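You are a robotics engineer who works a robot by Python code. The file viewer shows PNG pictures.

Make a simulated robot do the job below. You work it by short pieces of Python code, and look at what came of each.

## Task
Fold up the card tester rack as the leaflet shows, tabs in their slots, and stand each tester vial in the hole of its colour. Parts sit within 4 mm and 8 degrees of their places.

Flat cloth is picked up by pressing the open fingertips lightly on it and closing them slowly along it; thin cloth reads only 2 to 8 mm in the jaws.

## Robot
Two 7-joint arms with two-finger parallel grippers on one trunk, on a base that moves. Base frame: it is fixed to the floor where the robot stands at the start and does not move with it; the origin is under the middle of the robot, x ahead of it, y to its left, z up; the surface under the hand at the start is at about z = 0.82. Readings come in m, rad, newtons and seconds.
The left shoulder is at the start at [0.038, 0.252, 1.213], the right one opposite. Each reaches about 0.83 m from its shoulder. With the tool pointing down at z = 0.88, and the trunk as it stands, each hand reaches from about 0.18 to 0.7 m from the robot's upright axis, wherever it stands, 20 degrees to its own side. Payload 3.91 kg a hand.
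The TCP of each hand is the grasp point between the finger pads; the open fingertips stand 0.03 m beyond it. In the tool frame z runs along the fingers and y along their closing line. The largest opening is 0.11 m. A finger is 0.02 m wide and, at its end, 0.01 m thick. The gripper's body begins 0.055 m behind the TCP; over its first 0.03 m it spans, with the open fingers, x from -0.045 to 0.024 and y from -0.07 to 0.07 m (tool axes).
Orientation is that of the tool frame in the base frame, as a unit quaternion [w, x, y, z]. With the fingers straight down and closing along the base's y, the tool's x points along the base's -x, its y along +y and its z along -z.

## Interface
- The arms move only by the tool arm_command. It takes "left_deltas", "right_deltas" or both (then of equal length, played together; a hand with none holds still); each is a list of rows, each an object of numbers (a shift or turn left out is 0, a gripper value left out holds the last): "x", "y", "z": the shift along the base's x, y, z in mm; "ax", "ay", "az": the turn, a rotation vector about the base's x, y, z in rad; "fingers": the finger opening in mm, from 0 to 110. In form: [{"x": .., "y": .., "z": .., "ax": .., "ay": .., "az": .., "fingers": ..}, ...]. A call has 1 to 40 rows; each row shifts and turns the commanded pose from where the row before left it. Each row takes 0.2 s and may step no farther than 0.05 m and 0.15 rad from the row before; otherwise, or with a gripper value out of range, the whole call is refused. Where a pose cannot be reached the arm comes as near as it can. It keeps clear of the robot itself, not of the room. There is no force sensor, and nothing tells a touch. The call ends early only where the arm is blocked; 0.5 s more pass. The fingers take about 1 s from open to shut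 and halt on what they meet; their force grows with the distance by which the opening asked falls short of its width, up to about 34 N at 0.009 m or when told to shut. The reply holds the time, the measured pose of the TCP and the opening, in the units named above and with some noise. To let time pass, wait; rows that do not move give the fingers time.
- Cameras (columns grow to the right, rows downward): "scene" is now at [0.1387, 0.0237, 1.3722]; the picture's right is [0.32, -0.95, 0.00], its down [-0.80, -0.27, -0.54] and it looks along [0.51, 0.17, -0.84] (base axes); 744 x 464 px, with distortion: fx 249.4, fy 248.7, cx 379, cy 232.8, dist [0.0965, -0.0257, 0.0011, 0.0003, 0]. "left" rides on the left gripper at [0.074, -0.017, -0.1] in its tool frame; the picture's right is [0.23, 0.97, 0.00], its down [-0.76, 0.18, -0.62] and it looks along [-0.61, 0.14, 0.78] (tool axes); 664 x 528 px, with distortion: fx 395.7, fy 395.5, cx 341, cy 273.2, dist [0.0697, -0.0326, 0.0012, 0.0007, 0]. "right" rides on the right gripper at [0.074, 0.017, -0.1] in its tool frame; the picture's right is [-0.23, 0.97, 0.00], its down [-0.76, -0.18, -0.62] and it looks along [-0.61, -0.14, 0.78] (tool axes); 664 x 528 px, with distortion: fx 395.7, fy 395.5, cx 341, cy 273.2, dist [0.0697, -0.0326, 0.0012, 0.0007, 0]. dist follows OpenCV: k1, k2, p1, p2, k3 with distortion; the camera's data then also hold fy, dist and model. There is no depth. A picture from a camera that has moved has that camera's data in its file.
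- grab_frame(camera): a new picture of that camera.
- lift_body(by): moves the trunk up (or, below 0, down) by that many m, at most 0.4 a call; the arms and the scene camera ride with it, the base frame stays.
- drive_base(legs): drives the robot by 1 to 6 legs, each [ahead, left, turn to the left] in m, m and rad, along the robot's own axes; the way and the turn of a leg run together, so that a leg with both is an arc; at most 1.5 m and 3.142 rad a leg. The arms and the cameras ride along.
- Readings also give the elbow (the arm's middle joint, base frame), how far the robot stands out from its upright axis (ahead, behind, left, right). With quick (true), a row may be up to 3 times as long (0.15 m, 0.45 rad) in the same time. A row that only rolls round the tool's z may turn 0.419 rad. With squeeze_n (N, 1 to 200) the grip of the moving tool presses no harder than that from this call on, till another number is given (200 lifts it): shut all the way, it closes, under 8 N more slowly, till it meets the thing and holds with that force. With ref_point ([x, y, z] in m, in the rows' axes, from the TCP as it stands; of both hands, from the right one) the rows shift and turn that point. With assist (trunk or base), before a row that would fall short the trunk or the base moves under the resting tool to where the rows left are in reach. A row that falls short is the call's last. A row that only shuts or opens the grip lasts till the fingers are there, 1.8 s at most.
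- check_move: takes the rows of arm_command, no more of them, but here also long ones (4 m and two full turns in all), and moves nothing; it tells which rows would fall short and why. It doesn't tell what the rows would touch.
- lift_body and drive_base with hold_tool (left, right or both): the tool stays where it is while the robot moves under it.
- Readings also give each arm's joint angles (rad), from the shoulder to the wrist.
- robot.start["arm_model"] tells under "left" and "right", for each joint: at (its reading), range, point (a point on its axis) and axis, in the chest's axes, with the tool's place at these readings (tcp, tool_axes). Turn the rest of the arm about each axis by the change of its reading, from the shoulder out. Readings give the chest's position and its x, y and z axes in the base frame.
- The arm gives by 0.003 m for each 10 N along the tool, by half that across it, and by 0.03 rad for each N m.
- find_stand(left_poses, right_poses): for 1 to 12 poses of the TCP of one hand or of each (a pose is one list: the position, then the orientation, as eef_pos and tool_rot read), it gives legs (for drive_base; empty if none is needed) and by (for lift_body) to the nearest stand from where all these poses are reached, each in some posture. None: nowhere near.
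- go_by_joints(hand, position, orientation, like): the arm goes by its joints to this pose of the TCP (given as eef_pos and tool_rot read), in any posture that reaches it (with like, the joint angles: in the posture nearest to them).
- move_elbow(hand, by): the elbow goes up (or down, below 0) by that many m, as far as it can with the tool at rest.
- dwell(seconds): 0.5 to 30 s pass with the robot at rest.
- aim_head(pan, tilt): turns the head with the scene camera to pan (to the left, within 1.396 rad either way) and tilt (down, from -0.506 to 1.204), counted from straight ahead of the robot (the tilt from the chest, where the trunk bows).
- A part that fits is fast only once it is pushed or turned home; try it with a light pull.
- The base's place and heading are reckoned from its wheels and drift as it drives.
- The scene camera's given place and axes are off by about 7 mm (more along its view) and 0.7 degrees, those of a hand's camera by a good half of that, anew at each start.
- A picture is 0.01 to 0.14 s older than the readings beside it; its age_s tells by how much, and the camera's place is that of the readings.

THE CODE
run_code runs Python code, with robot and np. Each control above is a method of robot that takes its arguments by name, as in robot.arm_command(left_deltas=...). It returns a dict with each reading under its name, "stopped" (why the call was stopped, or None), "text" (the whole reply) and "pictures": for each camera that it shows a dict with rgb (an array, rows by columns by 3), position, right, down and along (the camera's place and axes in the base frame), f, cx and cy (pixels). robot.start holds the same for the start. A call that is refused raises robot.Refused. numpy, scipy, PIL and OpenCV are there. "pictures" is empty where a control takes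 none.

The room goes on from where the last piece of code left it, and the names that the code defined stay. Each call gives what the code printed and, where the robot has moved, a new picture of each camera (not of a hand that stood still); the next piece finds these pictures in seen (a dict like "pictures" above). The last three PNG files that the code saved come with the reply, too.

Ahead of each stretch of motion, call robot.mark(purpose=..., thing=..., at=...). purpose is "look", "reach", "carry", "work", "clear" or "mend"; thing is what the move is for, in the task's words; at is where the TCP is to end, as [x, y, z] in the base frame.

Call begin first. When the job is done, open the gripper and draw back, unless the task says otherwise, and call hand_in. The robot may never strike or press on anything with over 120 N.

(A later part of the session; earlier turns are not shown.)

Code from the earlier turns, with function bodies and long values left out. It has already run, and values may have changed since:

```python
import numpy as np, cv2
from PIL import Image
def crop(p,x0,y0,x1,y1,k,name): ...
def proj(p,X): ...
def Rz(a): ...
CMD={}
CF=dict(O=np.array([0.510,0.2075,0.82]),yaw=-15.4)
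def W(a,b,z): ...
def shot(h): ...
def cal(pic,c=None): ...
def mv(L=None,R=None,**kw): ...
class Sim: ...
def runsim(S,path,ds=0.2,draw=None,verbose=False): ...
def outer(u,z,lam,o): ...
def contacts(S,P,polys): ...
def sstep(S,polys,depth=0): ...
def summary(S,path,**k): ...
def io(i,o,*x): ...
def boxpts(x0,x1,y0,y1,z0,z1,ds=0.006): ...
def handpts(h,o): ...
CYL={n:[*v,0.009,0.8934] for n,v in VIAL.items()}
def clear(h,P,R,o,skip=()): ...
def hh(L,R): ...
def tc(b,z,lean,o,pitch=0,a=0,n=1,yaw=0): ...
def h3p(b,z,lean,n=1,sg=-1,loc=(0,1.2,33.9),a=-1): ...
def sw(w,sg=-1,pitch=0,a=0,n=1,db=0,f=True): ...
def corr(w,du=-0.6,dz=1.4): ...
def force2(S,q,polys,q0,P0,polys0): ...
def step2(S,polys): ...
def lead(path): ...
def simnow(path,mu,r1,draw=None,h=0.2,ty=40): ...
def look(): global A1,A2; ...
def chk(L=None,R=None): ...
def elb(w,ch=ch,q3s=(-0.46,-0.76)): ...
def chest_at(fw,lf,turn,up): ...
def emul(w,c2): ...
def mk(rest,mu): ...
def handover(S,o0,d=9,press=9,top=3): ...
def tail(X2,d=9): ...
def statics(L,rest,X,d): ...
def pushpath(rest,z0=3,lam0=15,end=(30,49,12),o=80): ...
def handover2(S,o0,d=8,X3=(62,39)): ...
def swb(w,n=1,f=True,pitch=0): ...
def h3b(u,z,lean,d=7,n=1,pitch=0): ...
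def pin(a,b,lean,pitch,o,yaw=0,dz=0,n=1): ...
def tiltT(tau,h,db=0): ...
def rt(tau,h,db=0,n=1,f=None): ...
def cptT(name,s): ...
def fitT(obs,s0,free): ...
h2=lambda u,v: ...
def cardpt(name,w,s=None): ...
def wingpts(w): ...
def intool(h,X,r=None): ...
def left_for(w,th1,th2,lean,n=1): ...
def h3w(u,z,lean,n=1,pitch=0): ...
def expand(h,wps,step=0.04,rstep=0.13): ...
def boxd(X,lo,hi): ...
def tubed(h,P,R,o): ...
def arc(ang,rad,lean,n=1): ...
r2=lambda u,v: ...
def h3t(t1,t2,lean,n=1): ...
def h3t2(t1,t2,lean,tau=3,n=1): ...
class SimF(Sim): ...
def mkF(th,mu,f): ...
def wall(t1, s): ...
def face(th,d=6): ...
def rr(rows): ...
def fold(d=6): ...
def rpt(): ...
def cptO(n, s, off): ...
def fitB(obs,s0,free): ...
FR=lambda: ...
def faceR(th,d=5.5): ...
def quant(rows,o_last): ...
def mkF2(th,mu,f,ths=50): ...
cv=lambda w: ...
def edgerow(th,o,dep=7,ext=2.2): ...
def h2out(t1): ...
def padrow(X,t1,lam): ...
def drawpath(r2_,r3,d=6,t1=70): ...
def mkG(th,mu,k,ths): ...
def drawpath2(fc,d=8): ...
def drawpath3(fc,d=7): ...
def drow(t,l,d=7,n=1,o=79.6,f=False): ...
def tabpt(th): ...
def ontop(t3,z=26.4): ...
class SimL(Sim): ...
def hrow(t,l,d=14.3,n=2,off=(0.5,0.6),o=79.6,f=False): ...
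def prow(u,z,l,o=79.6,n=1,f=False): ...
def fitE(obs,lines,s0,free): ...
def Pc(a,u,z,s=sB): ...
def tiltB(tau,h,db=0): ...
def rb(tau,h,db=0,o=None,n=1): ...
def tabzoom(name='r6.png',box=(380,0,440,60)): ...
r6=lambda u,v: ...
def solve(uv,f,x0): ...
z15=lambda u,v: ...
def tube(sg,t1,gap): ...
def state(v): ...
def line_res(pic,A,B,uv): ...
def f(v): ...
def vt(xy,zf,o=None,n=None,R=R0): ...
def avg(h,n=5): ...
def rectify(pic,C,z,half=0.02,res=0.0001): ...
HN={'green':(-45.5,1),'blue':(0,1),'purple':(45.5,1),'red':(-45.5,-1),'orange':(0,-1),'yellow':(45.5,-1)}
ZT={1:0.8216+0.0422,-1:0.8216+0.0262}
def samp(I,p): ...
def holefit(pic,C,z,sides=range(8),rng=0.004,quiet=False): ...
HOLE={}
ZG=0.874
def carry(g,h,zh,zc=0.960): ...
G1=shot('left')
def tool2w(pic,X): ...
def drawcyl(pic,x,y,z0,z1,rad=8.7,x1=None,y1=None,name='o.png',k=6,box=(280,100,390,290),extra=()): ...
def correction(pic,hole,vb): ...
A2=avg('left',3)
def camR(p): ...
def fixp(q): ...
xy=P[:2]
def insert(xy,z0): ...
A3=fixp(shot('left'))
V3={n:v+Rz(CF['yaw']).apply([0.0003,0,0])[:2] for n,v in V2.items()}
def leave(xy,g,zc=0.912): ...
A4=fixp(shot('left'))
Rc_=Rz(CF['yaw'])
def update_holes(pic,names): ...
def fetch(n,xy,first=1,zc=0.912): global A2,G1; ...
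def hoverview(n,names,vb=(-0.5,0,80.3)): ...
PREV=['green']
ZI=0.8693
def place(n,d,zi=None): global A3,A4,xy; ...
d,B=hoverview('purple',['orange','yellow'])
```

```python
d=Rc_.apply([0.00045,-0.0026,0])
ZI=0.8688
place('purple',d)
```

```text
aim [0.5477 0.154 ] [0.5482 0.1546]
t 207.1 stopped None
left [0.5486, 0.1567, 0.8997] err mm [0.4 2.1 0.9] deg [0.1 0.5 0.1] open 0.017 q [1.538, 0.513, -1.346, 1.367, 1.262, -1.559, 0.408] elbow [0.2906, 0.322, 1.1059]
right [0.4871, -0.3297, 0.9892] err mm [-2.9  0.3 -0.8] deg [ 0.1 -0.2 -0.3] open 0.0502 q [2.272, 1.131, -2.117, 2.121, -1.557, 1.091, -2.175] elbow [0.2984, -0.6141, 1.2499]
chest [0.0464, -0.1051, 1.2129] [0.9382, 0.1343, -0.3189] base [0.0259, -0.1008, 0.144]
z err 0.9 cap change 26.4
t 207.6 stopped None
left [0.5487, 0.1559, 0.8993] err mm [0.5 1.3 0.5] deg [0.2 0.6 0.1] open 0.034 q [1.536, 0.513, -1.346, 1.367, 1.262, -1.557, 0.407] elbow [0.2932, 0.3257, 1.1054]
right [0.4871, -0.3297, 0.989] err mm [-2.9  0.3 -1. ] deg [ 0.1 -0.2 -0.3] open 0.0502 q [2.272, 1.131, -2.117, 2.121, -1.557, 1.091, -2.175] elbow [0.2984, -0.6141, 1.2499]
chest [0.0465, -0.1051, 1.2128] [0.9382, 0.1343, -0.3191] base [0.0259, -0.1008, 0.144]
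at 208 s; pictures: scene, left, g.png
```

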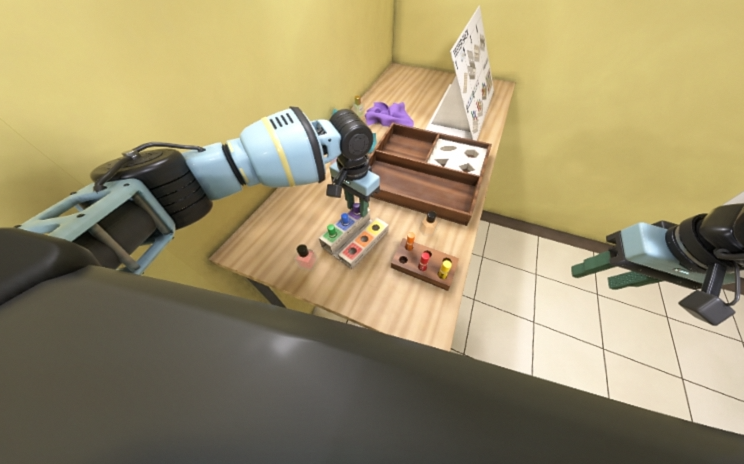

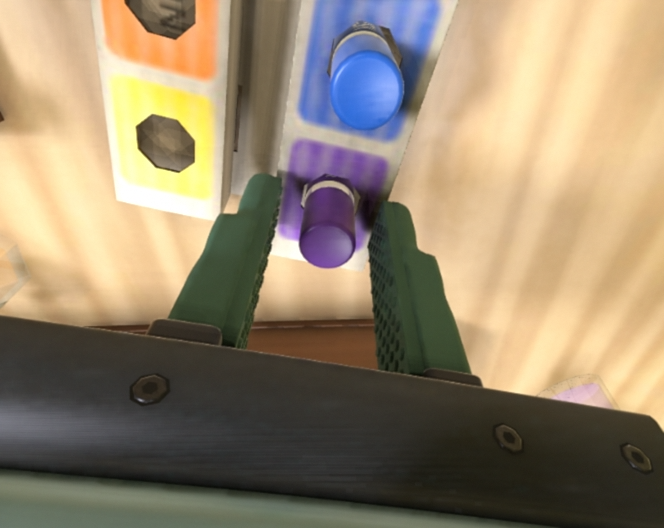

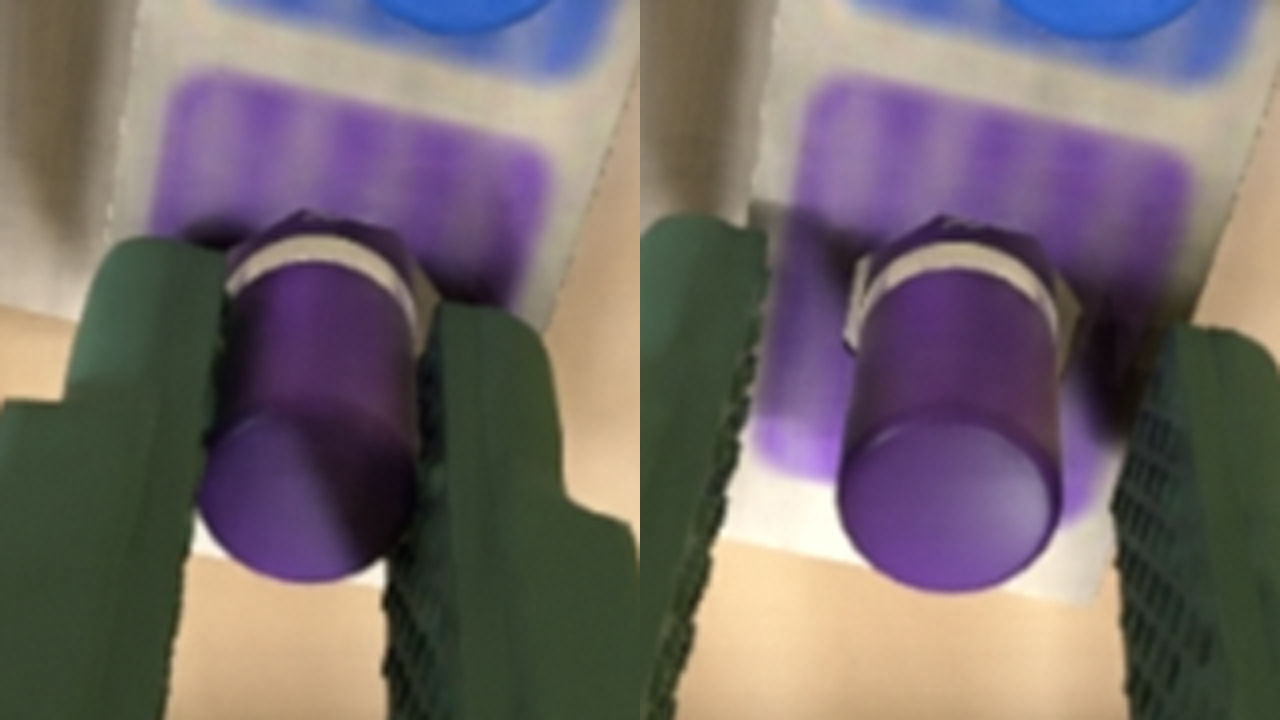

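```python
d=update_holes(A4,['yellow']);print(d)
def hoverview2(n,vb=(-0.3,0,80.0)):
    hh_=holefit(A2,HOLE[n],ZT[HN[n][1]],sides=[3,4,5],rng=0.003) if False else HOLE[n]
    k=8;box=(285,105,385,280);im=cv2.resize(A2['rgb'],None,fx=k,fy=k,interpolation=cv2.INTER_CUBIC);raw=im.copy();t=np.linspace(0,2*np.pi,60)
    def dr(X,col): cv2.polylines(im,[np.round((proj(cal(A2),X)+.5)*k-.5).astype(np.int32)],True,col,1,cv2.LINE_AA)
    for z in(9.5,vb[2]): dr(tool2w(A2,np.c_[vb[0]+8.7*np.cos(t),vb[1]+8.7*np.sin(t),z+0*t]),(255,0,255))
    t8=np.radians(22.5+45*np.arange(8));dr(np.r_[hh_,ZT[HN[n][1]]]+Rc_.apply(np.c_[0.01104*np.cos(t8),0.01104*np.sin(t8),0*t8]),(0,255,255))
    Image.fromarray(np.hstack([x[box[1]*k:box[3]*k,box[0]*k:box[2]*k] for x in(im,raw)])).save('o.png')
    return correction(A2,hh_,np.array(vb))
fetch('red',xy)
d,B=hoverview2('red')
```

```text
yellow hole [0.5312 0.0965] card [ 46.7 -30. ] size 20.34 n 40 rms 0.15
[0.0006 0.0008]
fingers-yellow 7
t 211.7 stopped None
left [0.4649, -0.051, 0.9047] err mm [-0.4 -0.4  0.7] deg [0.2 0.6 0. ] open 0.0169 q [1.52, 0.19, -1.438, 1.578, 1.21, -1.634, 0.939] elbow [0.3317, 0.2246, 1.0865]
right [0.4871, -0.3297, 0.989] err mm [-2.9  0.3 -1. ] deg [ 0.1 -0.2 -0.3] open 0.0502 q [2.272, 1.131, -2.117, 2.121, -1.557, 1.091, -2.175] elbow [0.2984, -0.6141, 1.2499]
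chest [0.0465, -0.1051, 1.2128] [0.9381, 0.1343, -0.3192] base [0.0259, -0.1009, 0.144]
t 214.2 stopped None
left [0.4442, 0.1207, 0.933] err mm [1.2 0.5 0.7] deg [0.2 0.6 0. ] open 0.0169 q [1.501, 0.668, -1.332, 1.88, 1.283, -1.66, 0.749] elbow [0.2627, 0.3676, 1.108]
right [0.4873, -0.3299, 0.9889] err mm [-2.7  0.1 -1.1] deg [ 0.1 -0.2 -0.3] open 0.0502 q [2.267, 1.129, -2.121, 2.117, -1.559, 1.087, -2.175] elbow [0.2997, -0.6164, 1.2543]
chest [0.0453, -0.1035, 1.213] [0.9391, 0.1345, -0.3162] base [0.0259, -0.1009, 0.144]
foot [0.4433 0.1217 0.8537] corr mm [-0.3 -1.4] card [ 0.1 -1.5]
at 214 s; pictures: scene, left, g.png, o.png
```

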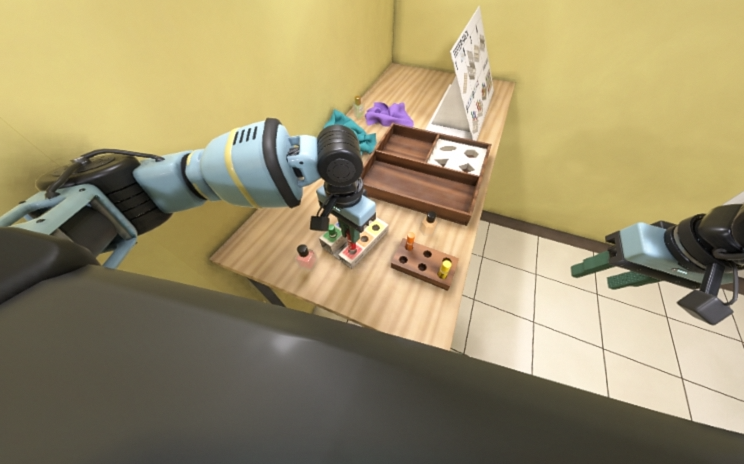

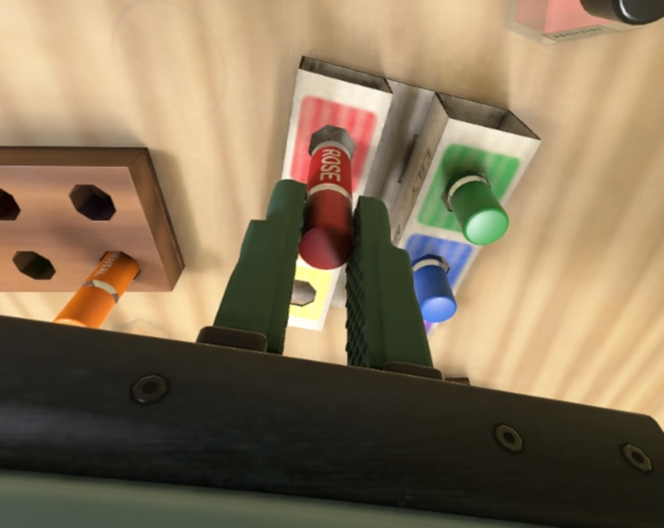

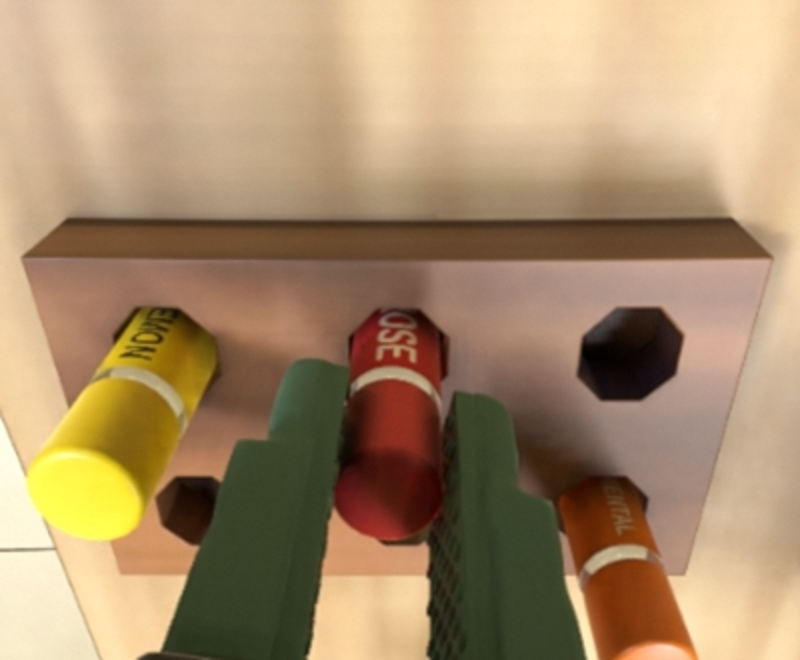

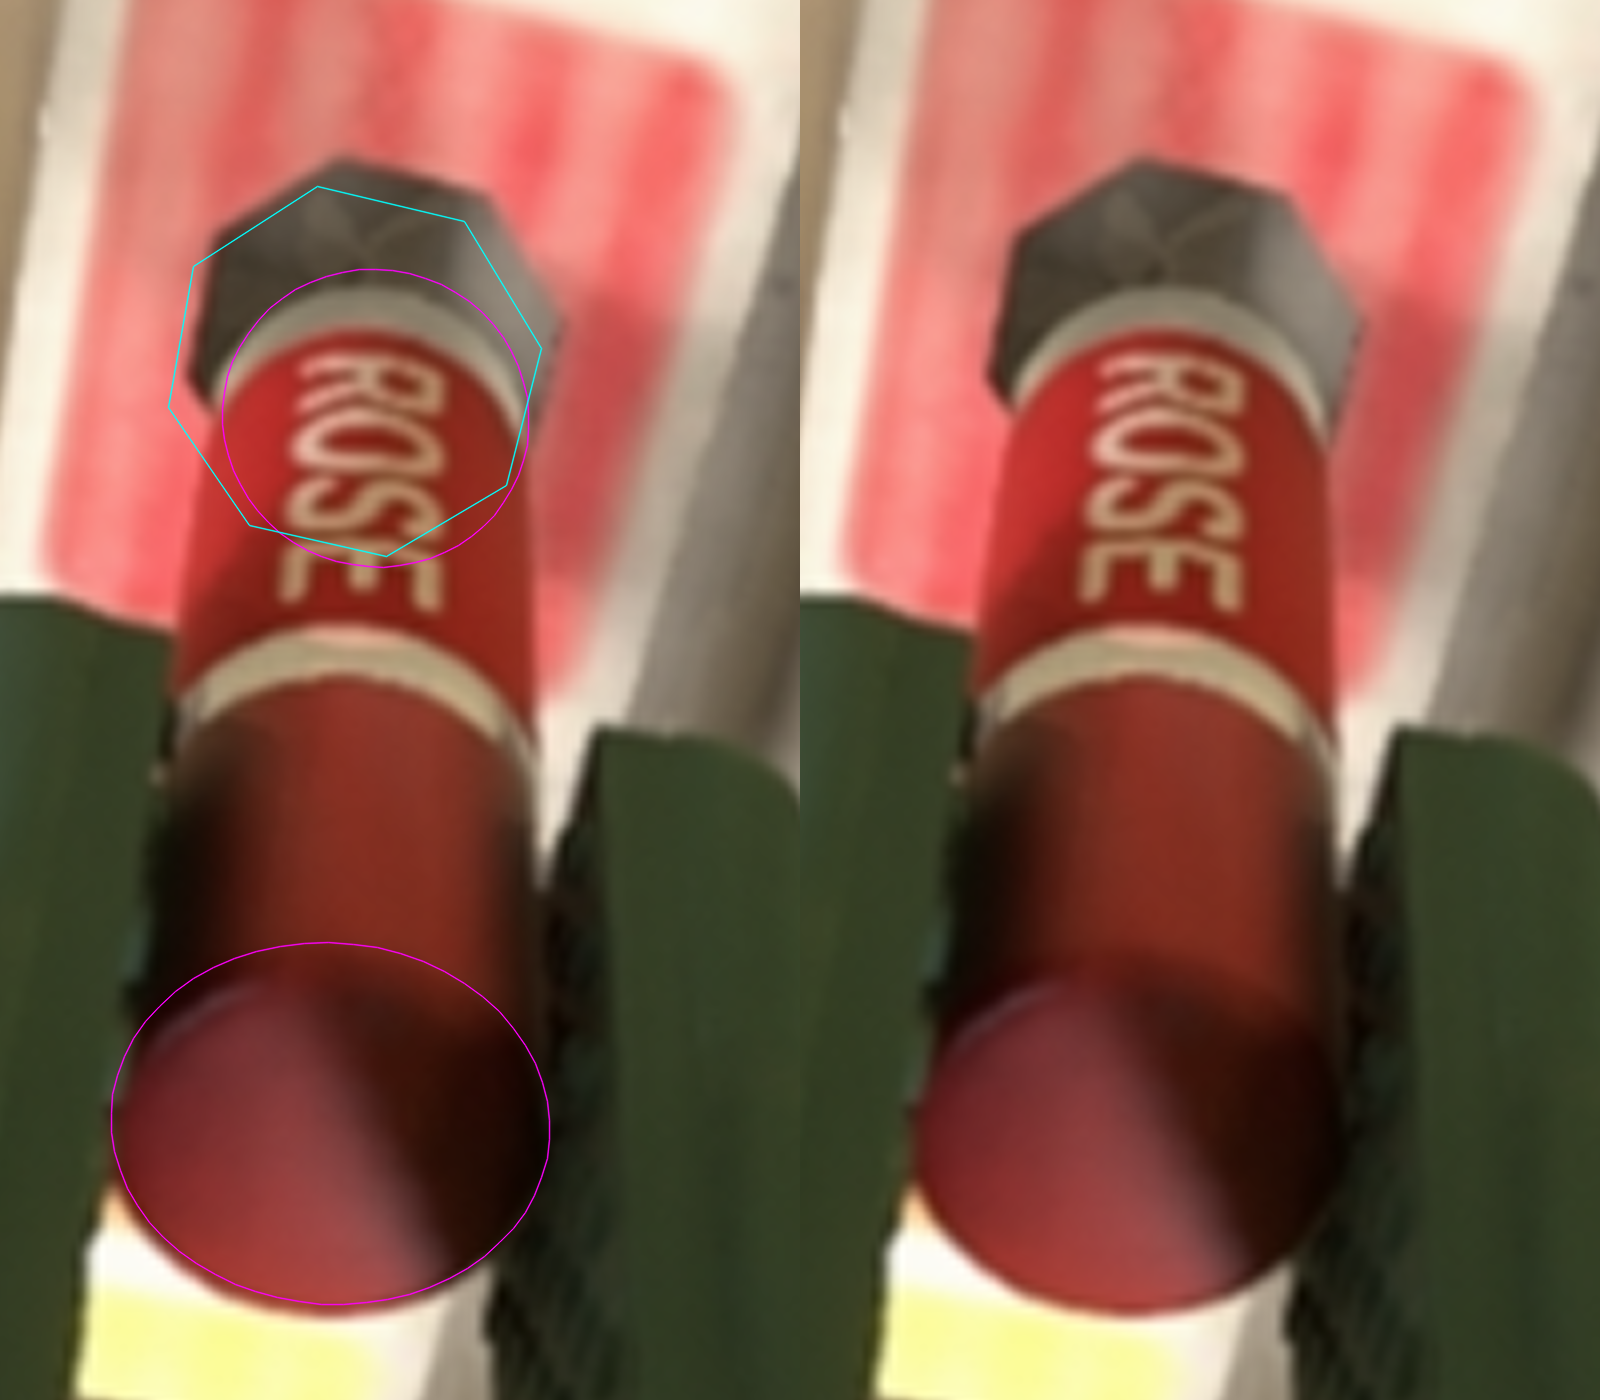

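```python
d=Rc_.apply([-0.0029,-0.00025,0])
ZI=0.8693
place('red',d)
```

```text
aim [0.4401 0.1212] [0.4401 0.1218]
t 215.5 stopped None
left [0.4416, 0.1227, 0.9003] err mm [1.5 0.9 1. ] deg [0.3 0.5 0.1] open 0.0169 q [1.445, 0.67, -1.358, 1.861, 1.223, -1.607, 0.735] elbow [0.2539, 0.3635, 1.0906]
right [0.4871, -0.3297, 0.9891] err mm [-2.9  0.3 -0.9] deg [ 0.1 -0.2 -0.3] open 0.0502 q [2.267, 1.129, -2.121, 2.117, -1.559, 1.087, -2.175] elbow [0.2997, -0.6164, 1.2543]
chest [0.0451, -0.1034, 1.2131] [0.9392, 0.1345, -0.316] base [0.0259, -0.1009, 0.144]
z err 1.0 cap change 16.8
t 216.1 stopped None
left [0.4416, 0.1226, 0.9003] err mm [1.5 0.8 1. ] deg [0.3 0.5 0.1] open 0.0341 q [1.445, 0.67, -1.358, 1.861, 1.223, -1.607, 0.735] elbow [0.254, 0.3656, 1.0912]
right [0.4871, -0.3298, 0.989] err mm [-2.9  0.2 -1. ] deg [ 0.1 -0.2 -0.3] open 0.0502 q [2.267, 1.129, -2.121, 2.117, -1.559, 1.087, -2.175] elbow [0.2997, -0.6164, 1.2543]
chest [0.0451, -0.1034, 1.213] [0.9391, 0.1345, -0.3162] base [0.0259, -0.1009, 0.144]
at 216 s; pictures: scene, left, g.png
```

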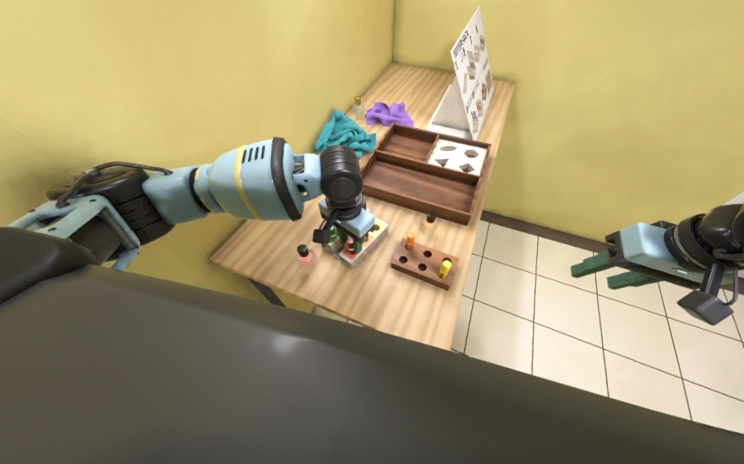

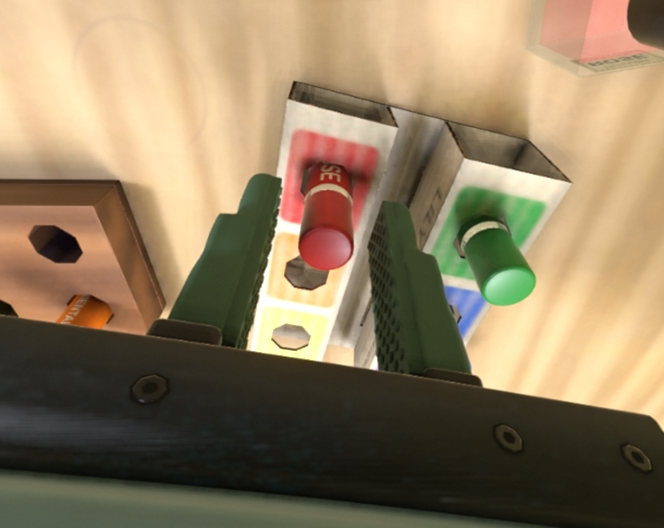

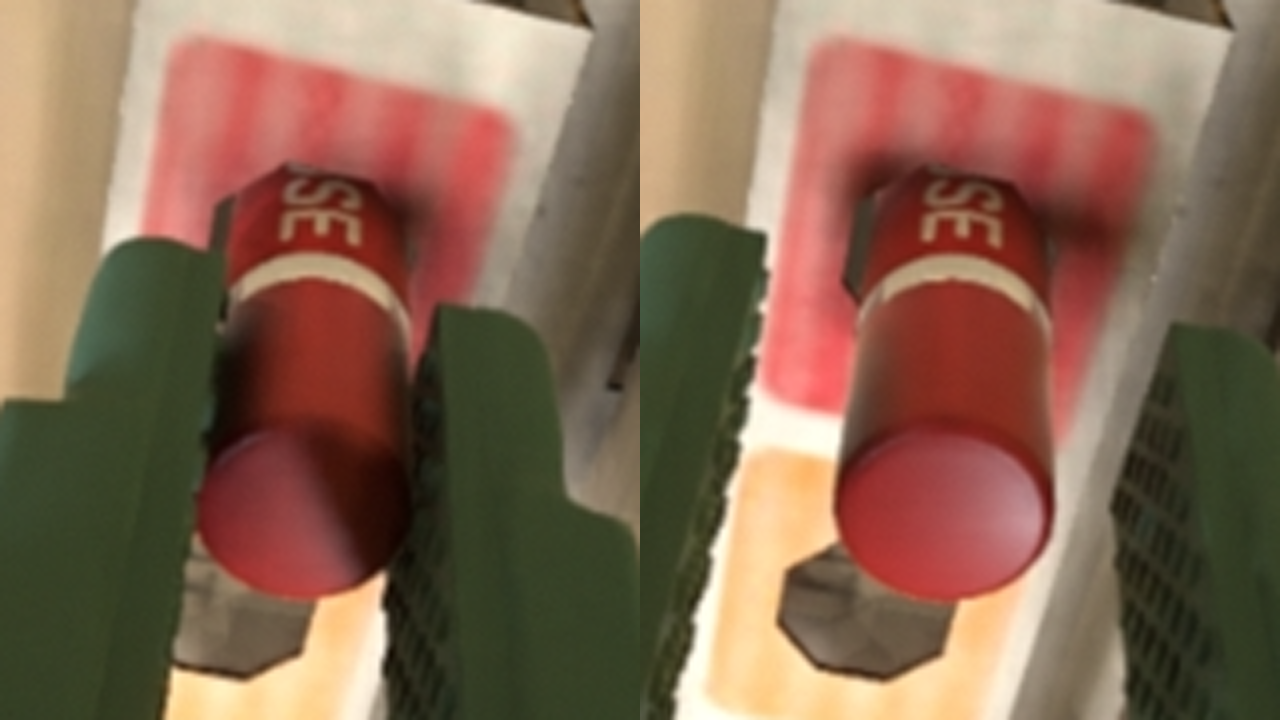

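```python
d=update_holes(A4,['orange','yellow']);print(d)
for n in HOLE: HOLE[n]=HOLE[n]+0.5*d
fetch('orange',xy)
d,B=hoverview2('orange')
```

```text
orange hole [0.4859 0.1073] card [  0.2 -31.8] size 20.20 n 35 rms 0.27
yellow hole [0.5295 0.0947] card [ 45.5 -32.2] size 20.34 n 40 rms 0.18
[-0.001  -0.0008]
fingers-red 8
t 219.8 stopped None
left [0.509, -0.0025, 0.9067] err mm [1.8 1.2 2.7] deg [0.2 0.6 0.1] open 0.017 q [1.531, 0.251, -1.396, 1.464, 1.22, -1.616, 0.763] elbow [0.3297, 0.2467, 1.0956]
right [0.4871, -0.3297, 0.989] err mm [-2.9  0.3 -1. ] deg [ 0.1 -0.2 -0.3] open 0.0502 q [2.271, 1.131, -2.119, 2.119, -1.557, 1.089, -2.175] elbow [0.2997, -0.6164, 1.2543]
chest [0.0463, -0.1044, 1.2123] [0.9386, 0.1344, -0.3178] base [0.0259, -0.1009, 0.144]
t 222.0 stopped None
left [0.4861, 0.1093, 0.9319] err mm [-0.2  1.7 -0.4] deg [0.2 0.3 0.1] open 0.017 q [1.518, 0.567, -1.314, 1.705, 1.269, -1.662, 0.67] elbow [0.2811, 0.3414, 1.1079]
right [0.4872, -0.3298, 0.9891] err mm [-2.8  0.2 -0.9] deg [ 0.1 -0.2 -0.3] open 0.0502 q [2.269, 1.129, -2.119, 2.119, -1.559, 1.087, -2.175] elbow [0.2997, -0.6164, 1.2543]
chest [0.0461, -0.1045, 1.2128] [0.939, 0.1344, -0.3166] base [0.0259, -0.1009, 0.144]
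foot [0.4854 0.1106 0.8523] corr mm [ 0.9 -3. ] card [ 1.6 -2.7]
at 222 s; pictures: scene, left, g.png, o.png
```

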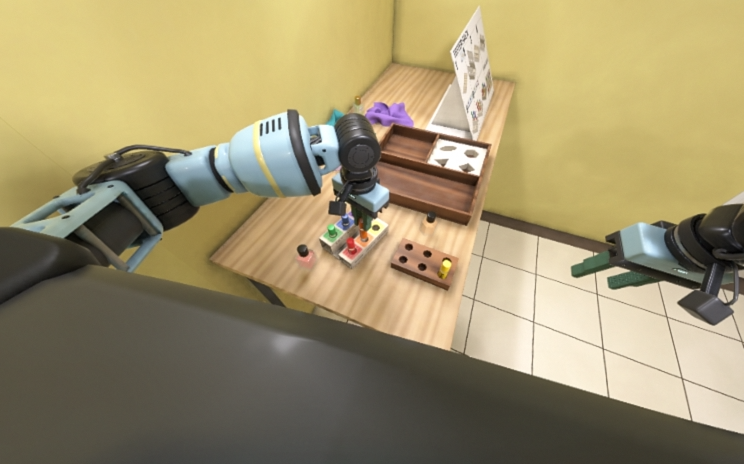

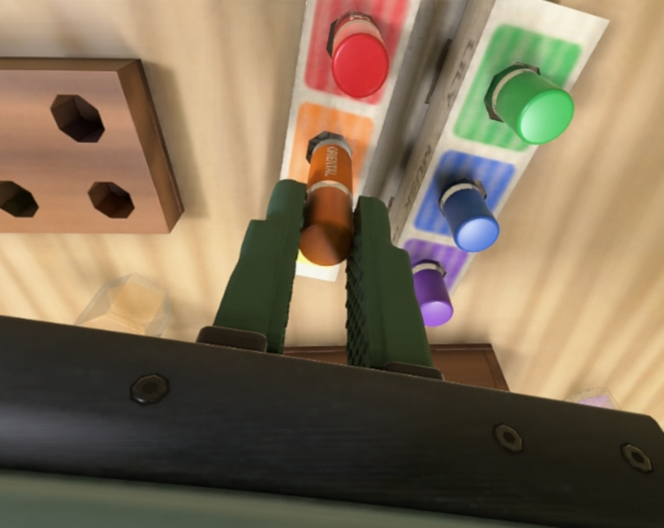

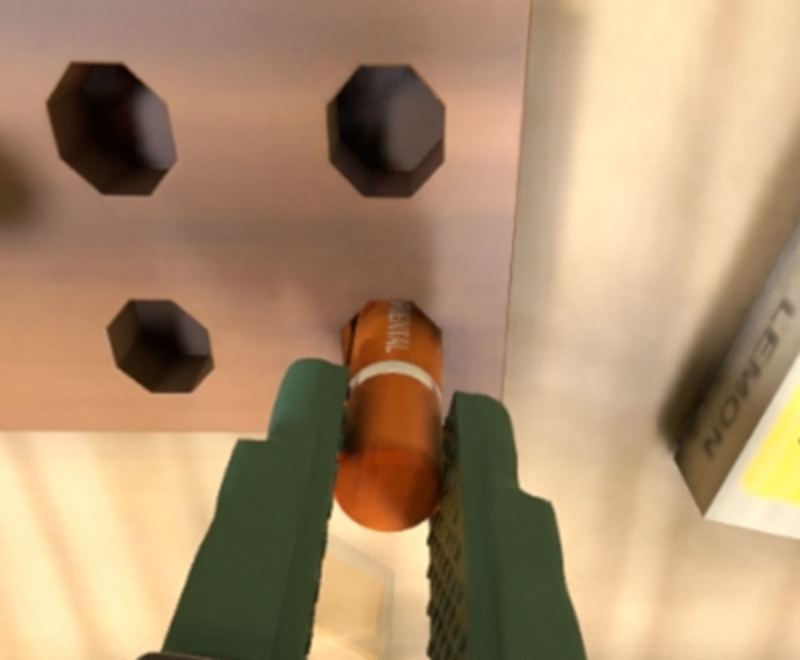

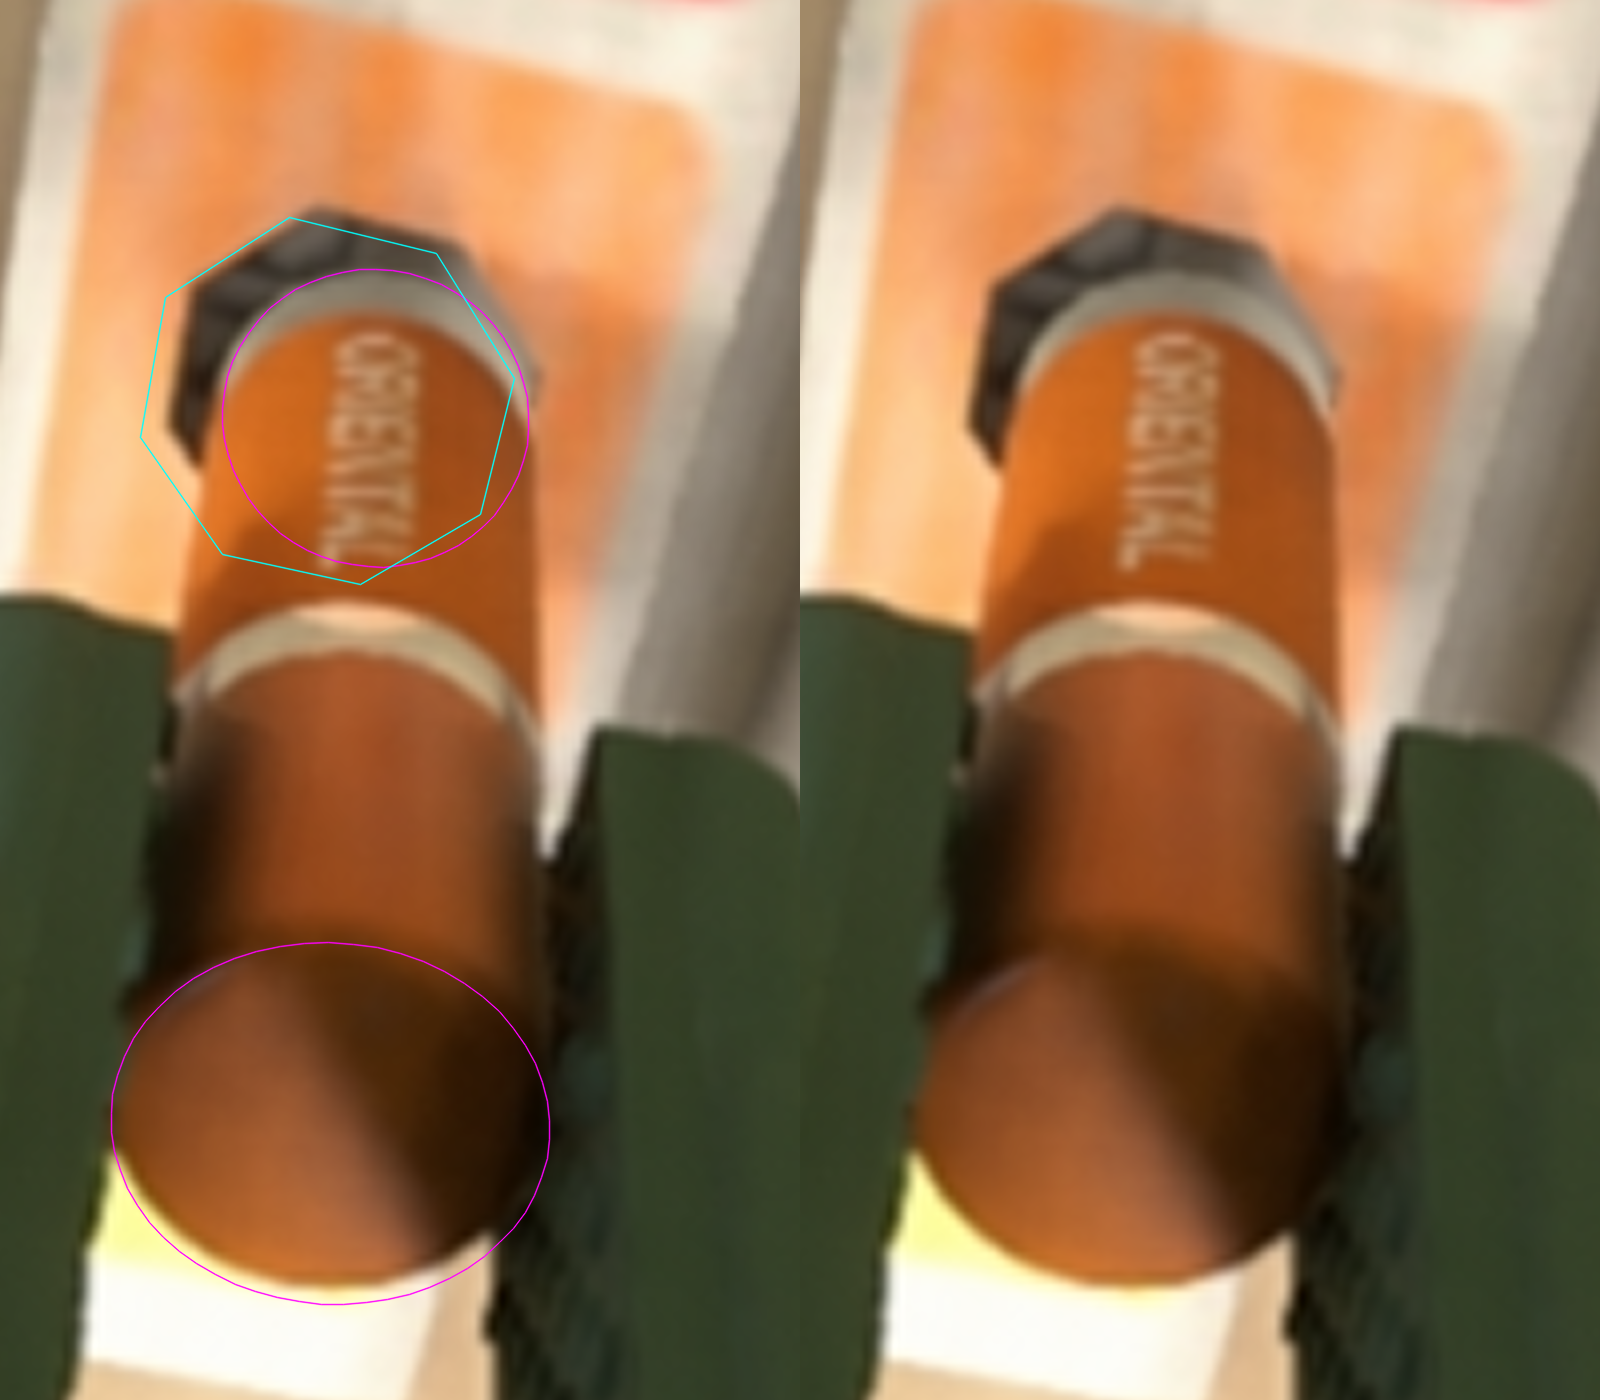

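```python
d=Rc_.apply([-0.0005,-0.0015,0])
ZI=0.8710
place('orange',d)
```

```text
aim [0.4849 0.1073] [0.4842 0.1084]
t 223.5 stopped None
left [0.4855, 0.1089, 0.9019] err mm [1.3 0.5 0.9] deg [0.3 0.2 0.2] open 0.017 q [1.484, 0.562, -1.356, 1.676, 1.23, -1.599, 0.66] elbow [0.2822, 0.3393, 1.0969]
right [0.4871, -0.3298, 0.9888] err mm [-2.9  0.2 -1.2] deg [ 0.1 -0.2 -0.3] open 0.0502 q [2.269, 1.129, -2.119, 2.119, -1.559, 1.087, -2.175] elbow [0.2997, -0.6164, 1.2543]
chest [0.046, -0.1045, 1.2126] [0.9389, 0.1344, -0.3169] base [0.0259, -0.1008, 0.144]
z err 0.9 cap change 24.6
t 224.0 stopped None
left [0.4855, 0.109, 0.9019] err mm [1.3 0.6 0.9] deg [0.3 0.2 0.2] open 0.0339 q [1.484, 0.562, -1.356, 1.677, 1.23, -1.599, 0.66] elbow [0.2822, 0.3393, 1.0969]
right [0.4871, -0.3297, 0.9891] err mm [-2.9  0.3 -0.9] deg [ 0.1 -0.2 -0.3] open 0.0502 q [2.269, 1.129, -2.119, 2.119, -1.559, 1.087, -2.175] elbow [0.2997, -0.6164, 1.2543]
chest [0.0461, -0.1045, 1.2126] [0.9388, 0.1344, -0.3171] base [0.0259, -0.1009, 0.144]
at 224 s; pictures: scene, left, g.png
```

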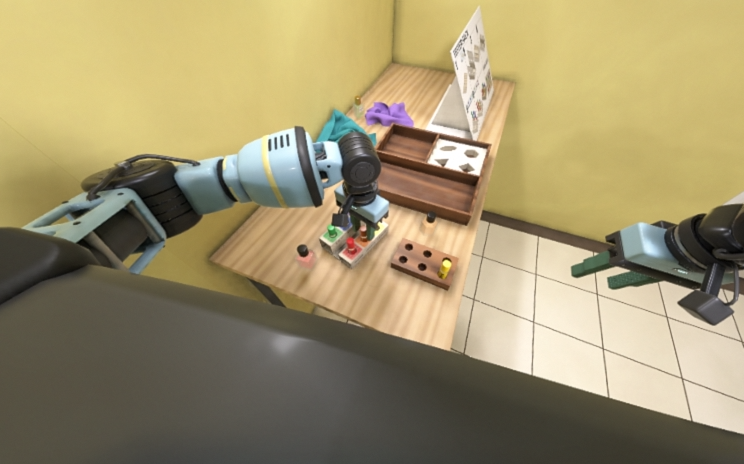

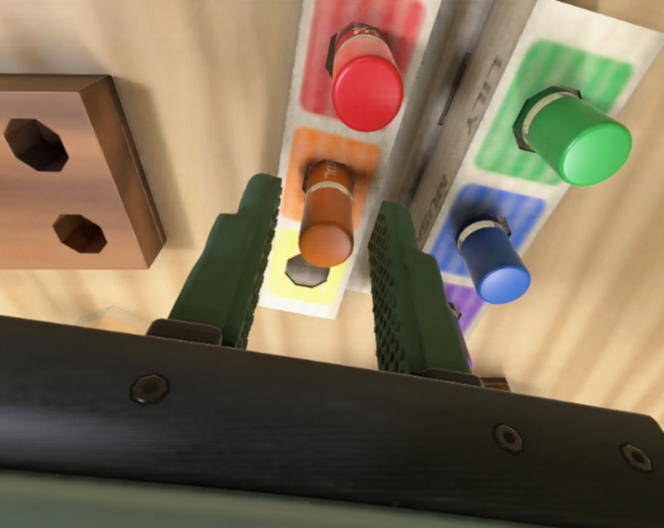

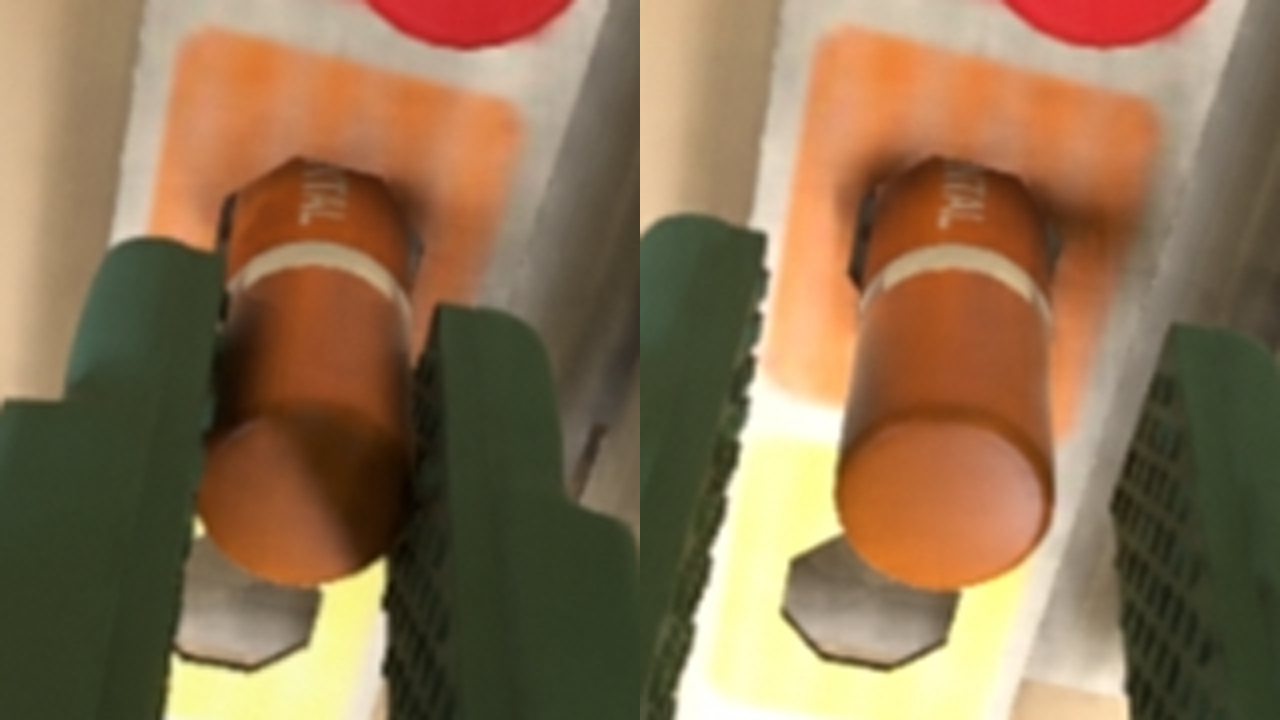

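```python
d=update_holes(A4,['yellow']);print(d)
for n in HOLE: HOLE[n]=HOLE[n]+0.7*d
HOLE['yellow']=HOLE['yellow']-[0,0.0008]
fetch('yellow',xy)
d,B=hoverview2('yellow')
```

```text
yellow hole [0.5311 0.0966] card [ 46.6 -29.9] size 20.54 n 37 rms 0.40
[0.001  0.0013]
fingers-orange 8
t 228.1 stopped None
left [0.4652, -0.0968, 0.905] err mm [1.6 2.1 1. ] deg [0.2 0.4 0.1] open 0.0171 q [1.508, 0.061, -1.429, 1.478, 1.178, -1.648, 0.963] elbow [0.3387, 0.1813, 1.0861]
right [0.4871, -0.3297, 0.989] err mm [-2.9  0.3 -1. ] deg [ 0.1 -0.2 -0.3] open 0.0502 q [2.271, 1.131, -2.119, 2.119, -1.557, 1.089, -2.175] elbow [0.2997, -0.6164, 1.2543]
chest [0.0463, -0.1044, 1.2121] [0.9384, 0.1344, -0.3183] base [0.0259, -0.1008, 0.144]
t 230.8 stopped None
left [0.5318, 0.0974, 0.934] err mm [1.  2.  1.7] deg [0.3 0.2 0.1] open 0.0168 q [1.585, 0.45, -1.365, 1.477, 1.292, -1.618, 0.579] elbow [0.3065, 0.3078, 1.1219]
right [0.4871, -0.3298, 0.9892] err mm [-2.9  0.2 -0.8] deg [ 0.1 -0.2 -0.3] open 0.0502 q [2.265, 1.129, -2.121, 2.117, -1.559, 1.086, -2.175] elbow [0.2973, -0.6148, 1.2561]
chest [0.0456, -0.1025, 1.2144] [0.9395, 0.1345, -0.3152] base [0.0259, -0.1009, 0.144]
foot [0.5318 0.0959 0.8538] corr mm [-0.9 -0.5] card [-0.8 -0.7]
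at 231 s; pictures: scene, left, g.png, o.png
```

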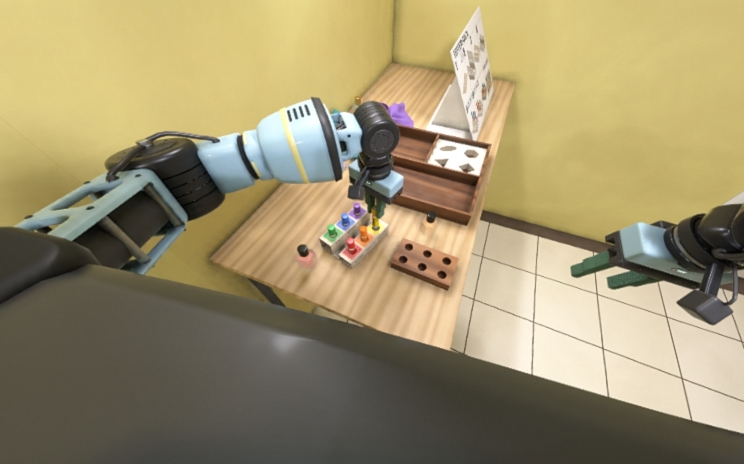

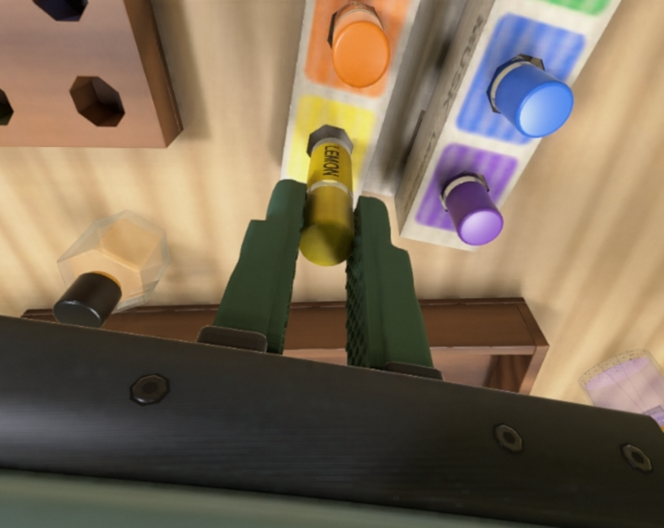

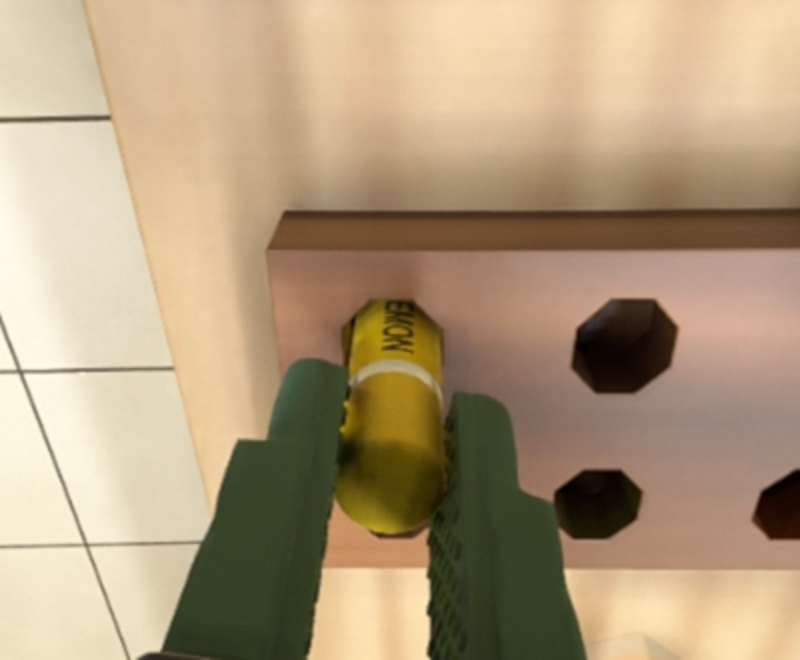

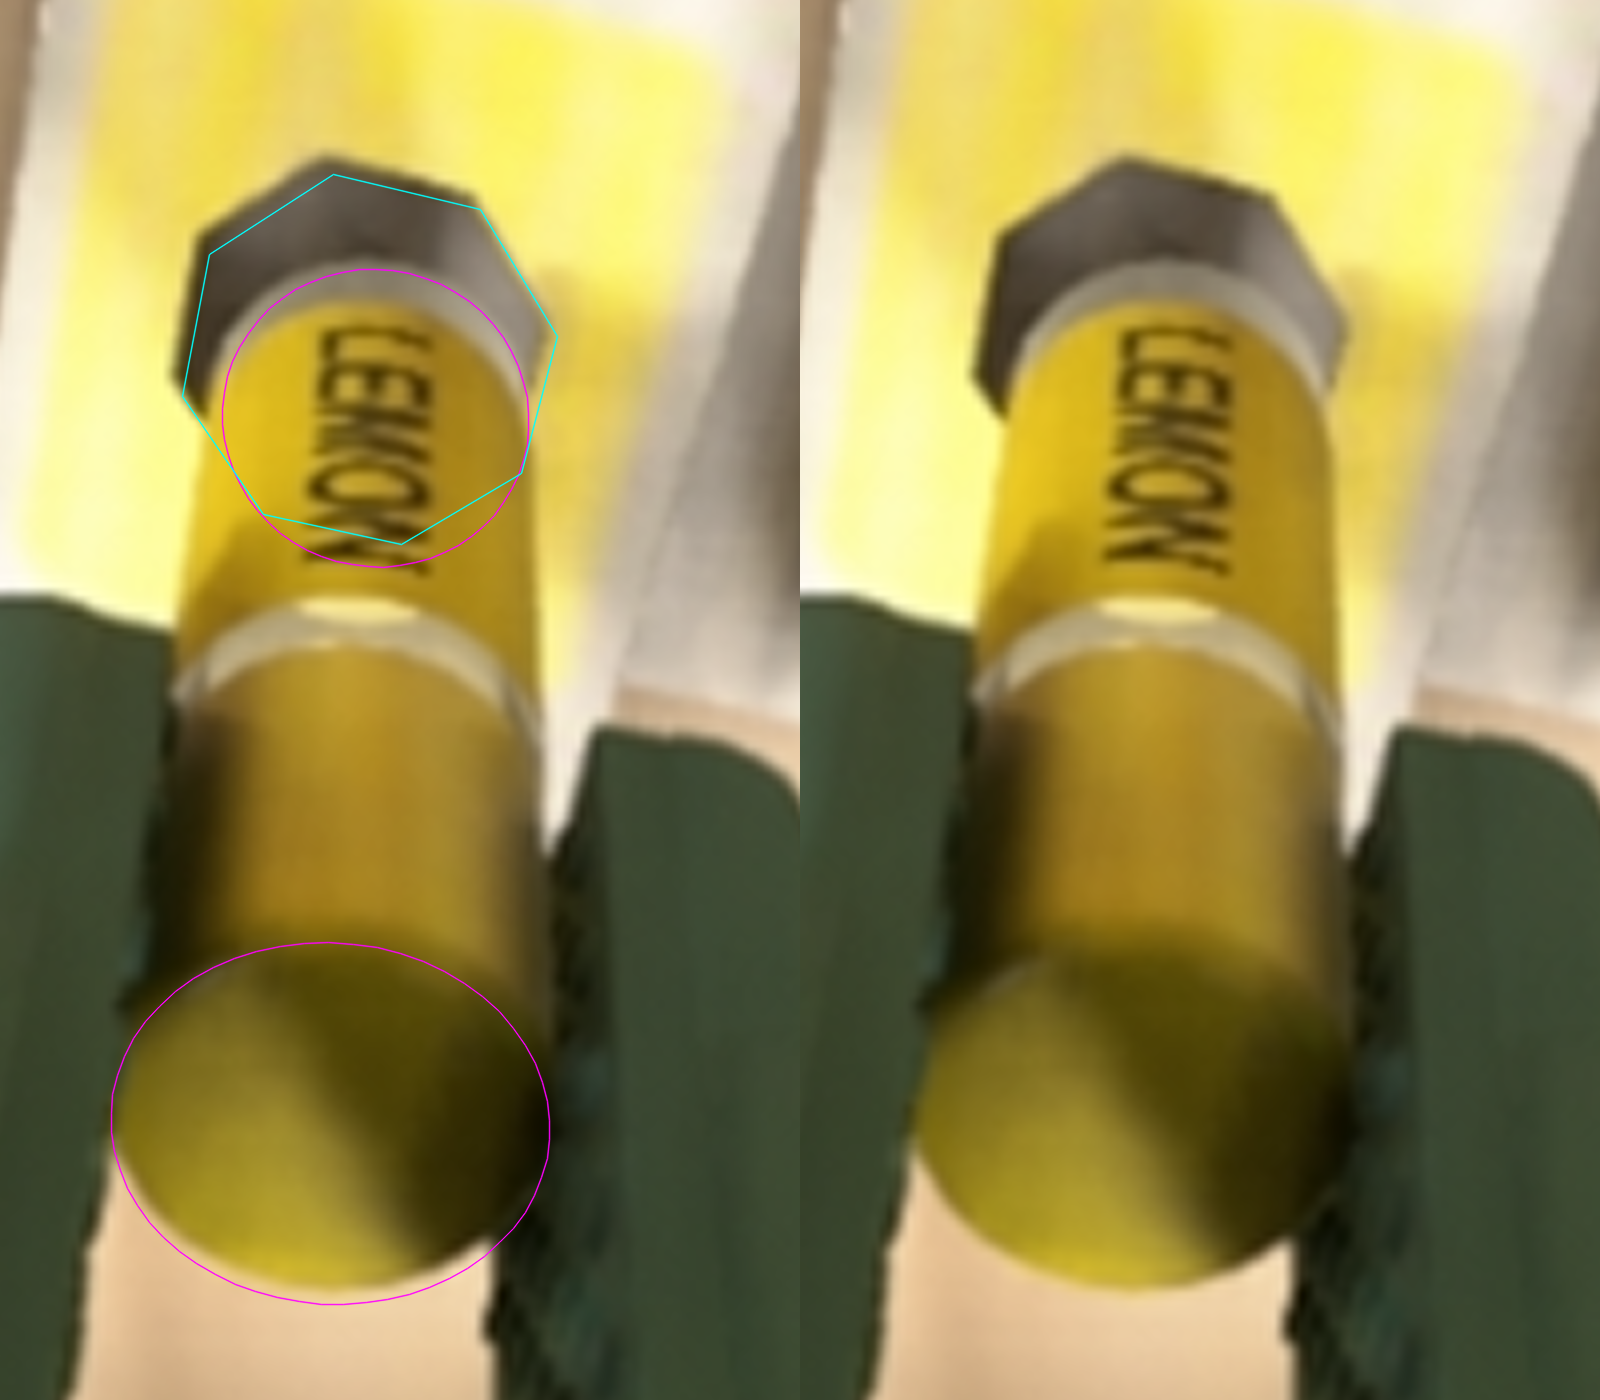

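```python
d=Rc_.apply([-0.00145,-0.00095,0])
ZI=0.8697
place('yellow',d)
```

```text
aim [0.5293 0.095 ] [0.5295 0.0951]
t 232.2 stopped None
left [0.5315, 0.0952, 0.9002] err mm [2.  0.1 0.5] deg [0.4 0.3 0.1] open 0.0168 q [1.553, 0.443, -1.407, 1.449, 1.267, -1.555, 0.571] elbow [0.3079, 0.3035, 1.109]
right [0.4871, -0.3297, 0.9892] err mm [-2.9  0.3 -0.8] deg [ 0.1 -0.2 -0.3] open 0.0502 q [2.269, 1.131, -2.119, 2.119, -1.557, 1.089, -2.175] elbow [0.2991, -0.6111, 1.2535]
chest [0.0469, -0.1036, 1.2124] [0.9387, 0.1344, -0.3174] base [0.0259, -0.1008, 0.146]
z err 0.5 cap change 5.5
t 232.8 stopped None
left [0.5315, 0.0951, 0.9002] err mm [2.  0.  0.5] deg [0.4 0.3 0.1] open 0.0341 q [1.553, 0.443, -1.407, 1.45, 1.265, -1.555, 0.572] elbow [0.3079, 0.3035, 1.109]
right [0.4871, -0.3298, 0.989] err mm [-2.9  0.2 -1. ] deg [ 0.1 -0.2 -0.3] open 0.0502 q [2.269, 1.129, -2.119, 2.119, -1.557, 1.089, -2.175] elbow [0.2991, -0.6111, 1.2535]
chest [0.047, -0.1037, 1.2124] [0.9386, 0.1344, -0.3176] base [0.0259, -0.1009, 0.144]
at 233 s; pictures: scene, left, g.png
```

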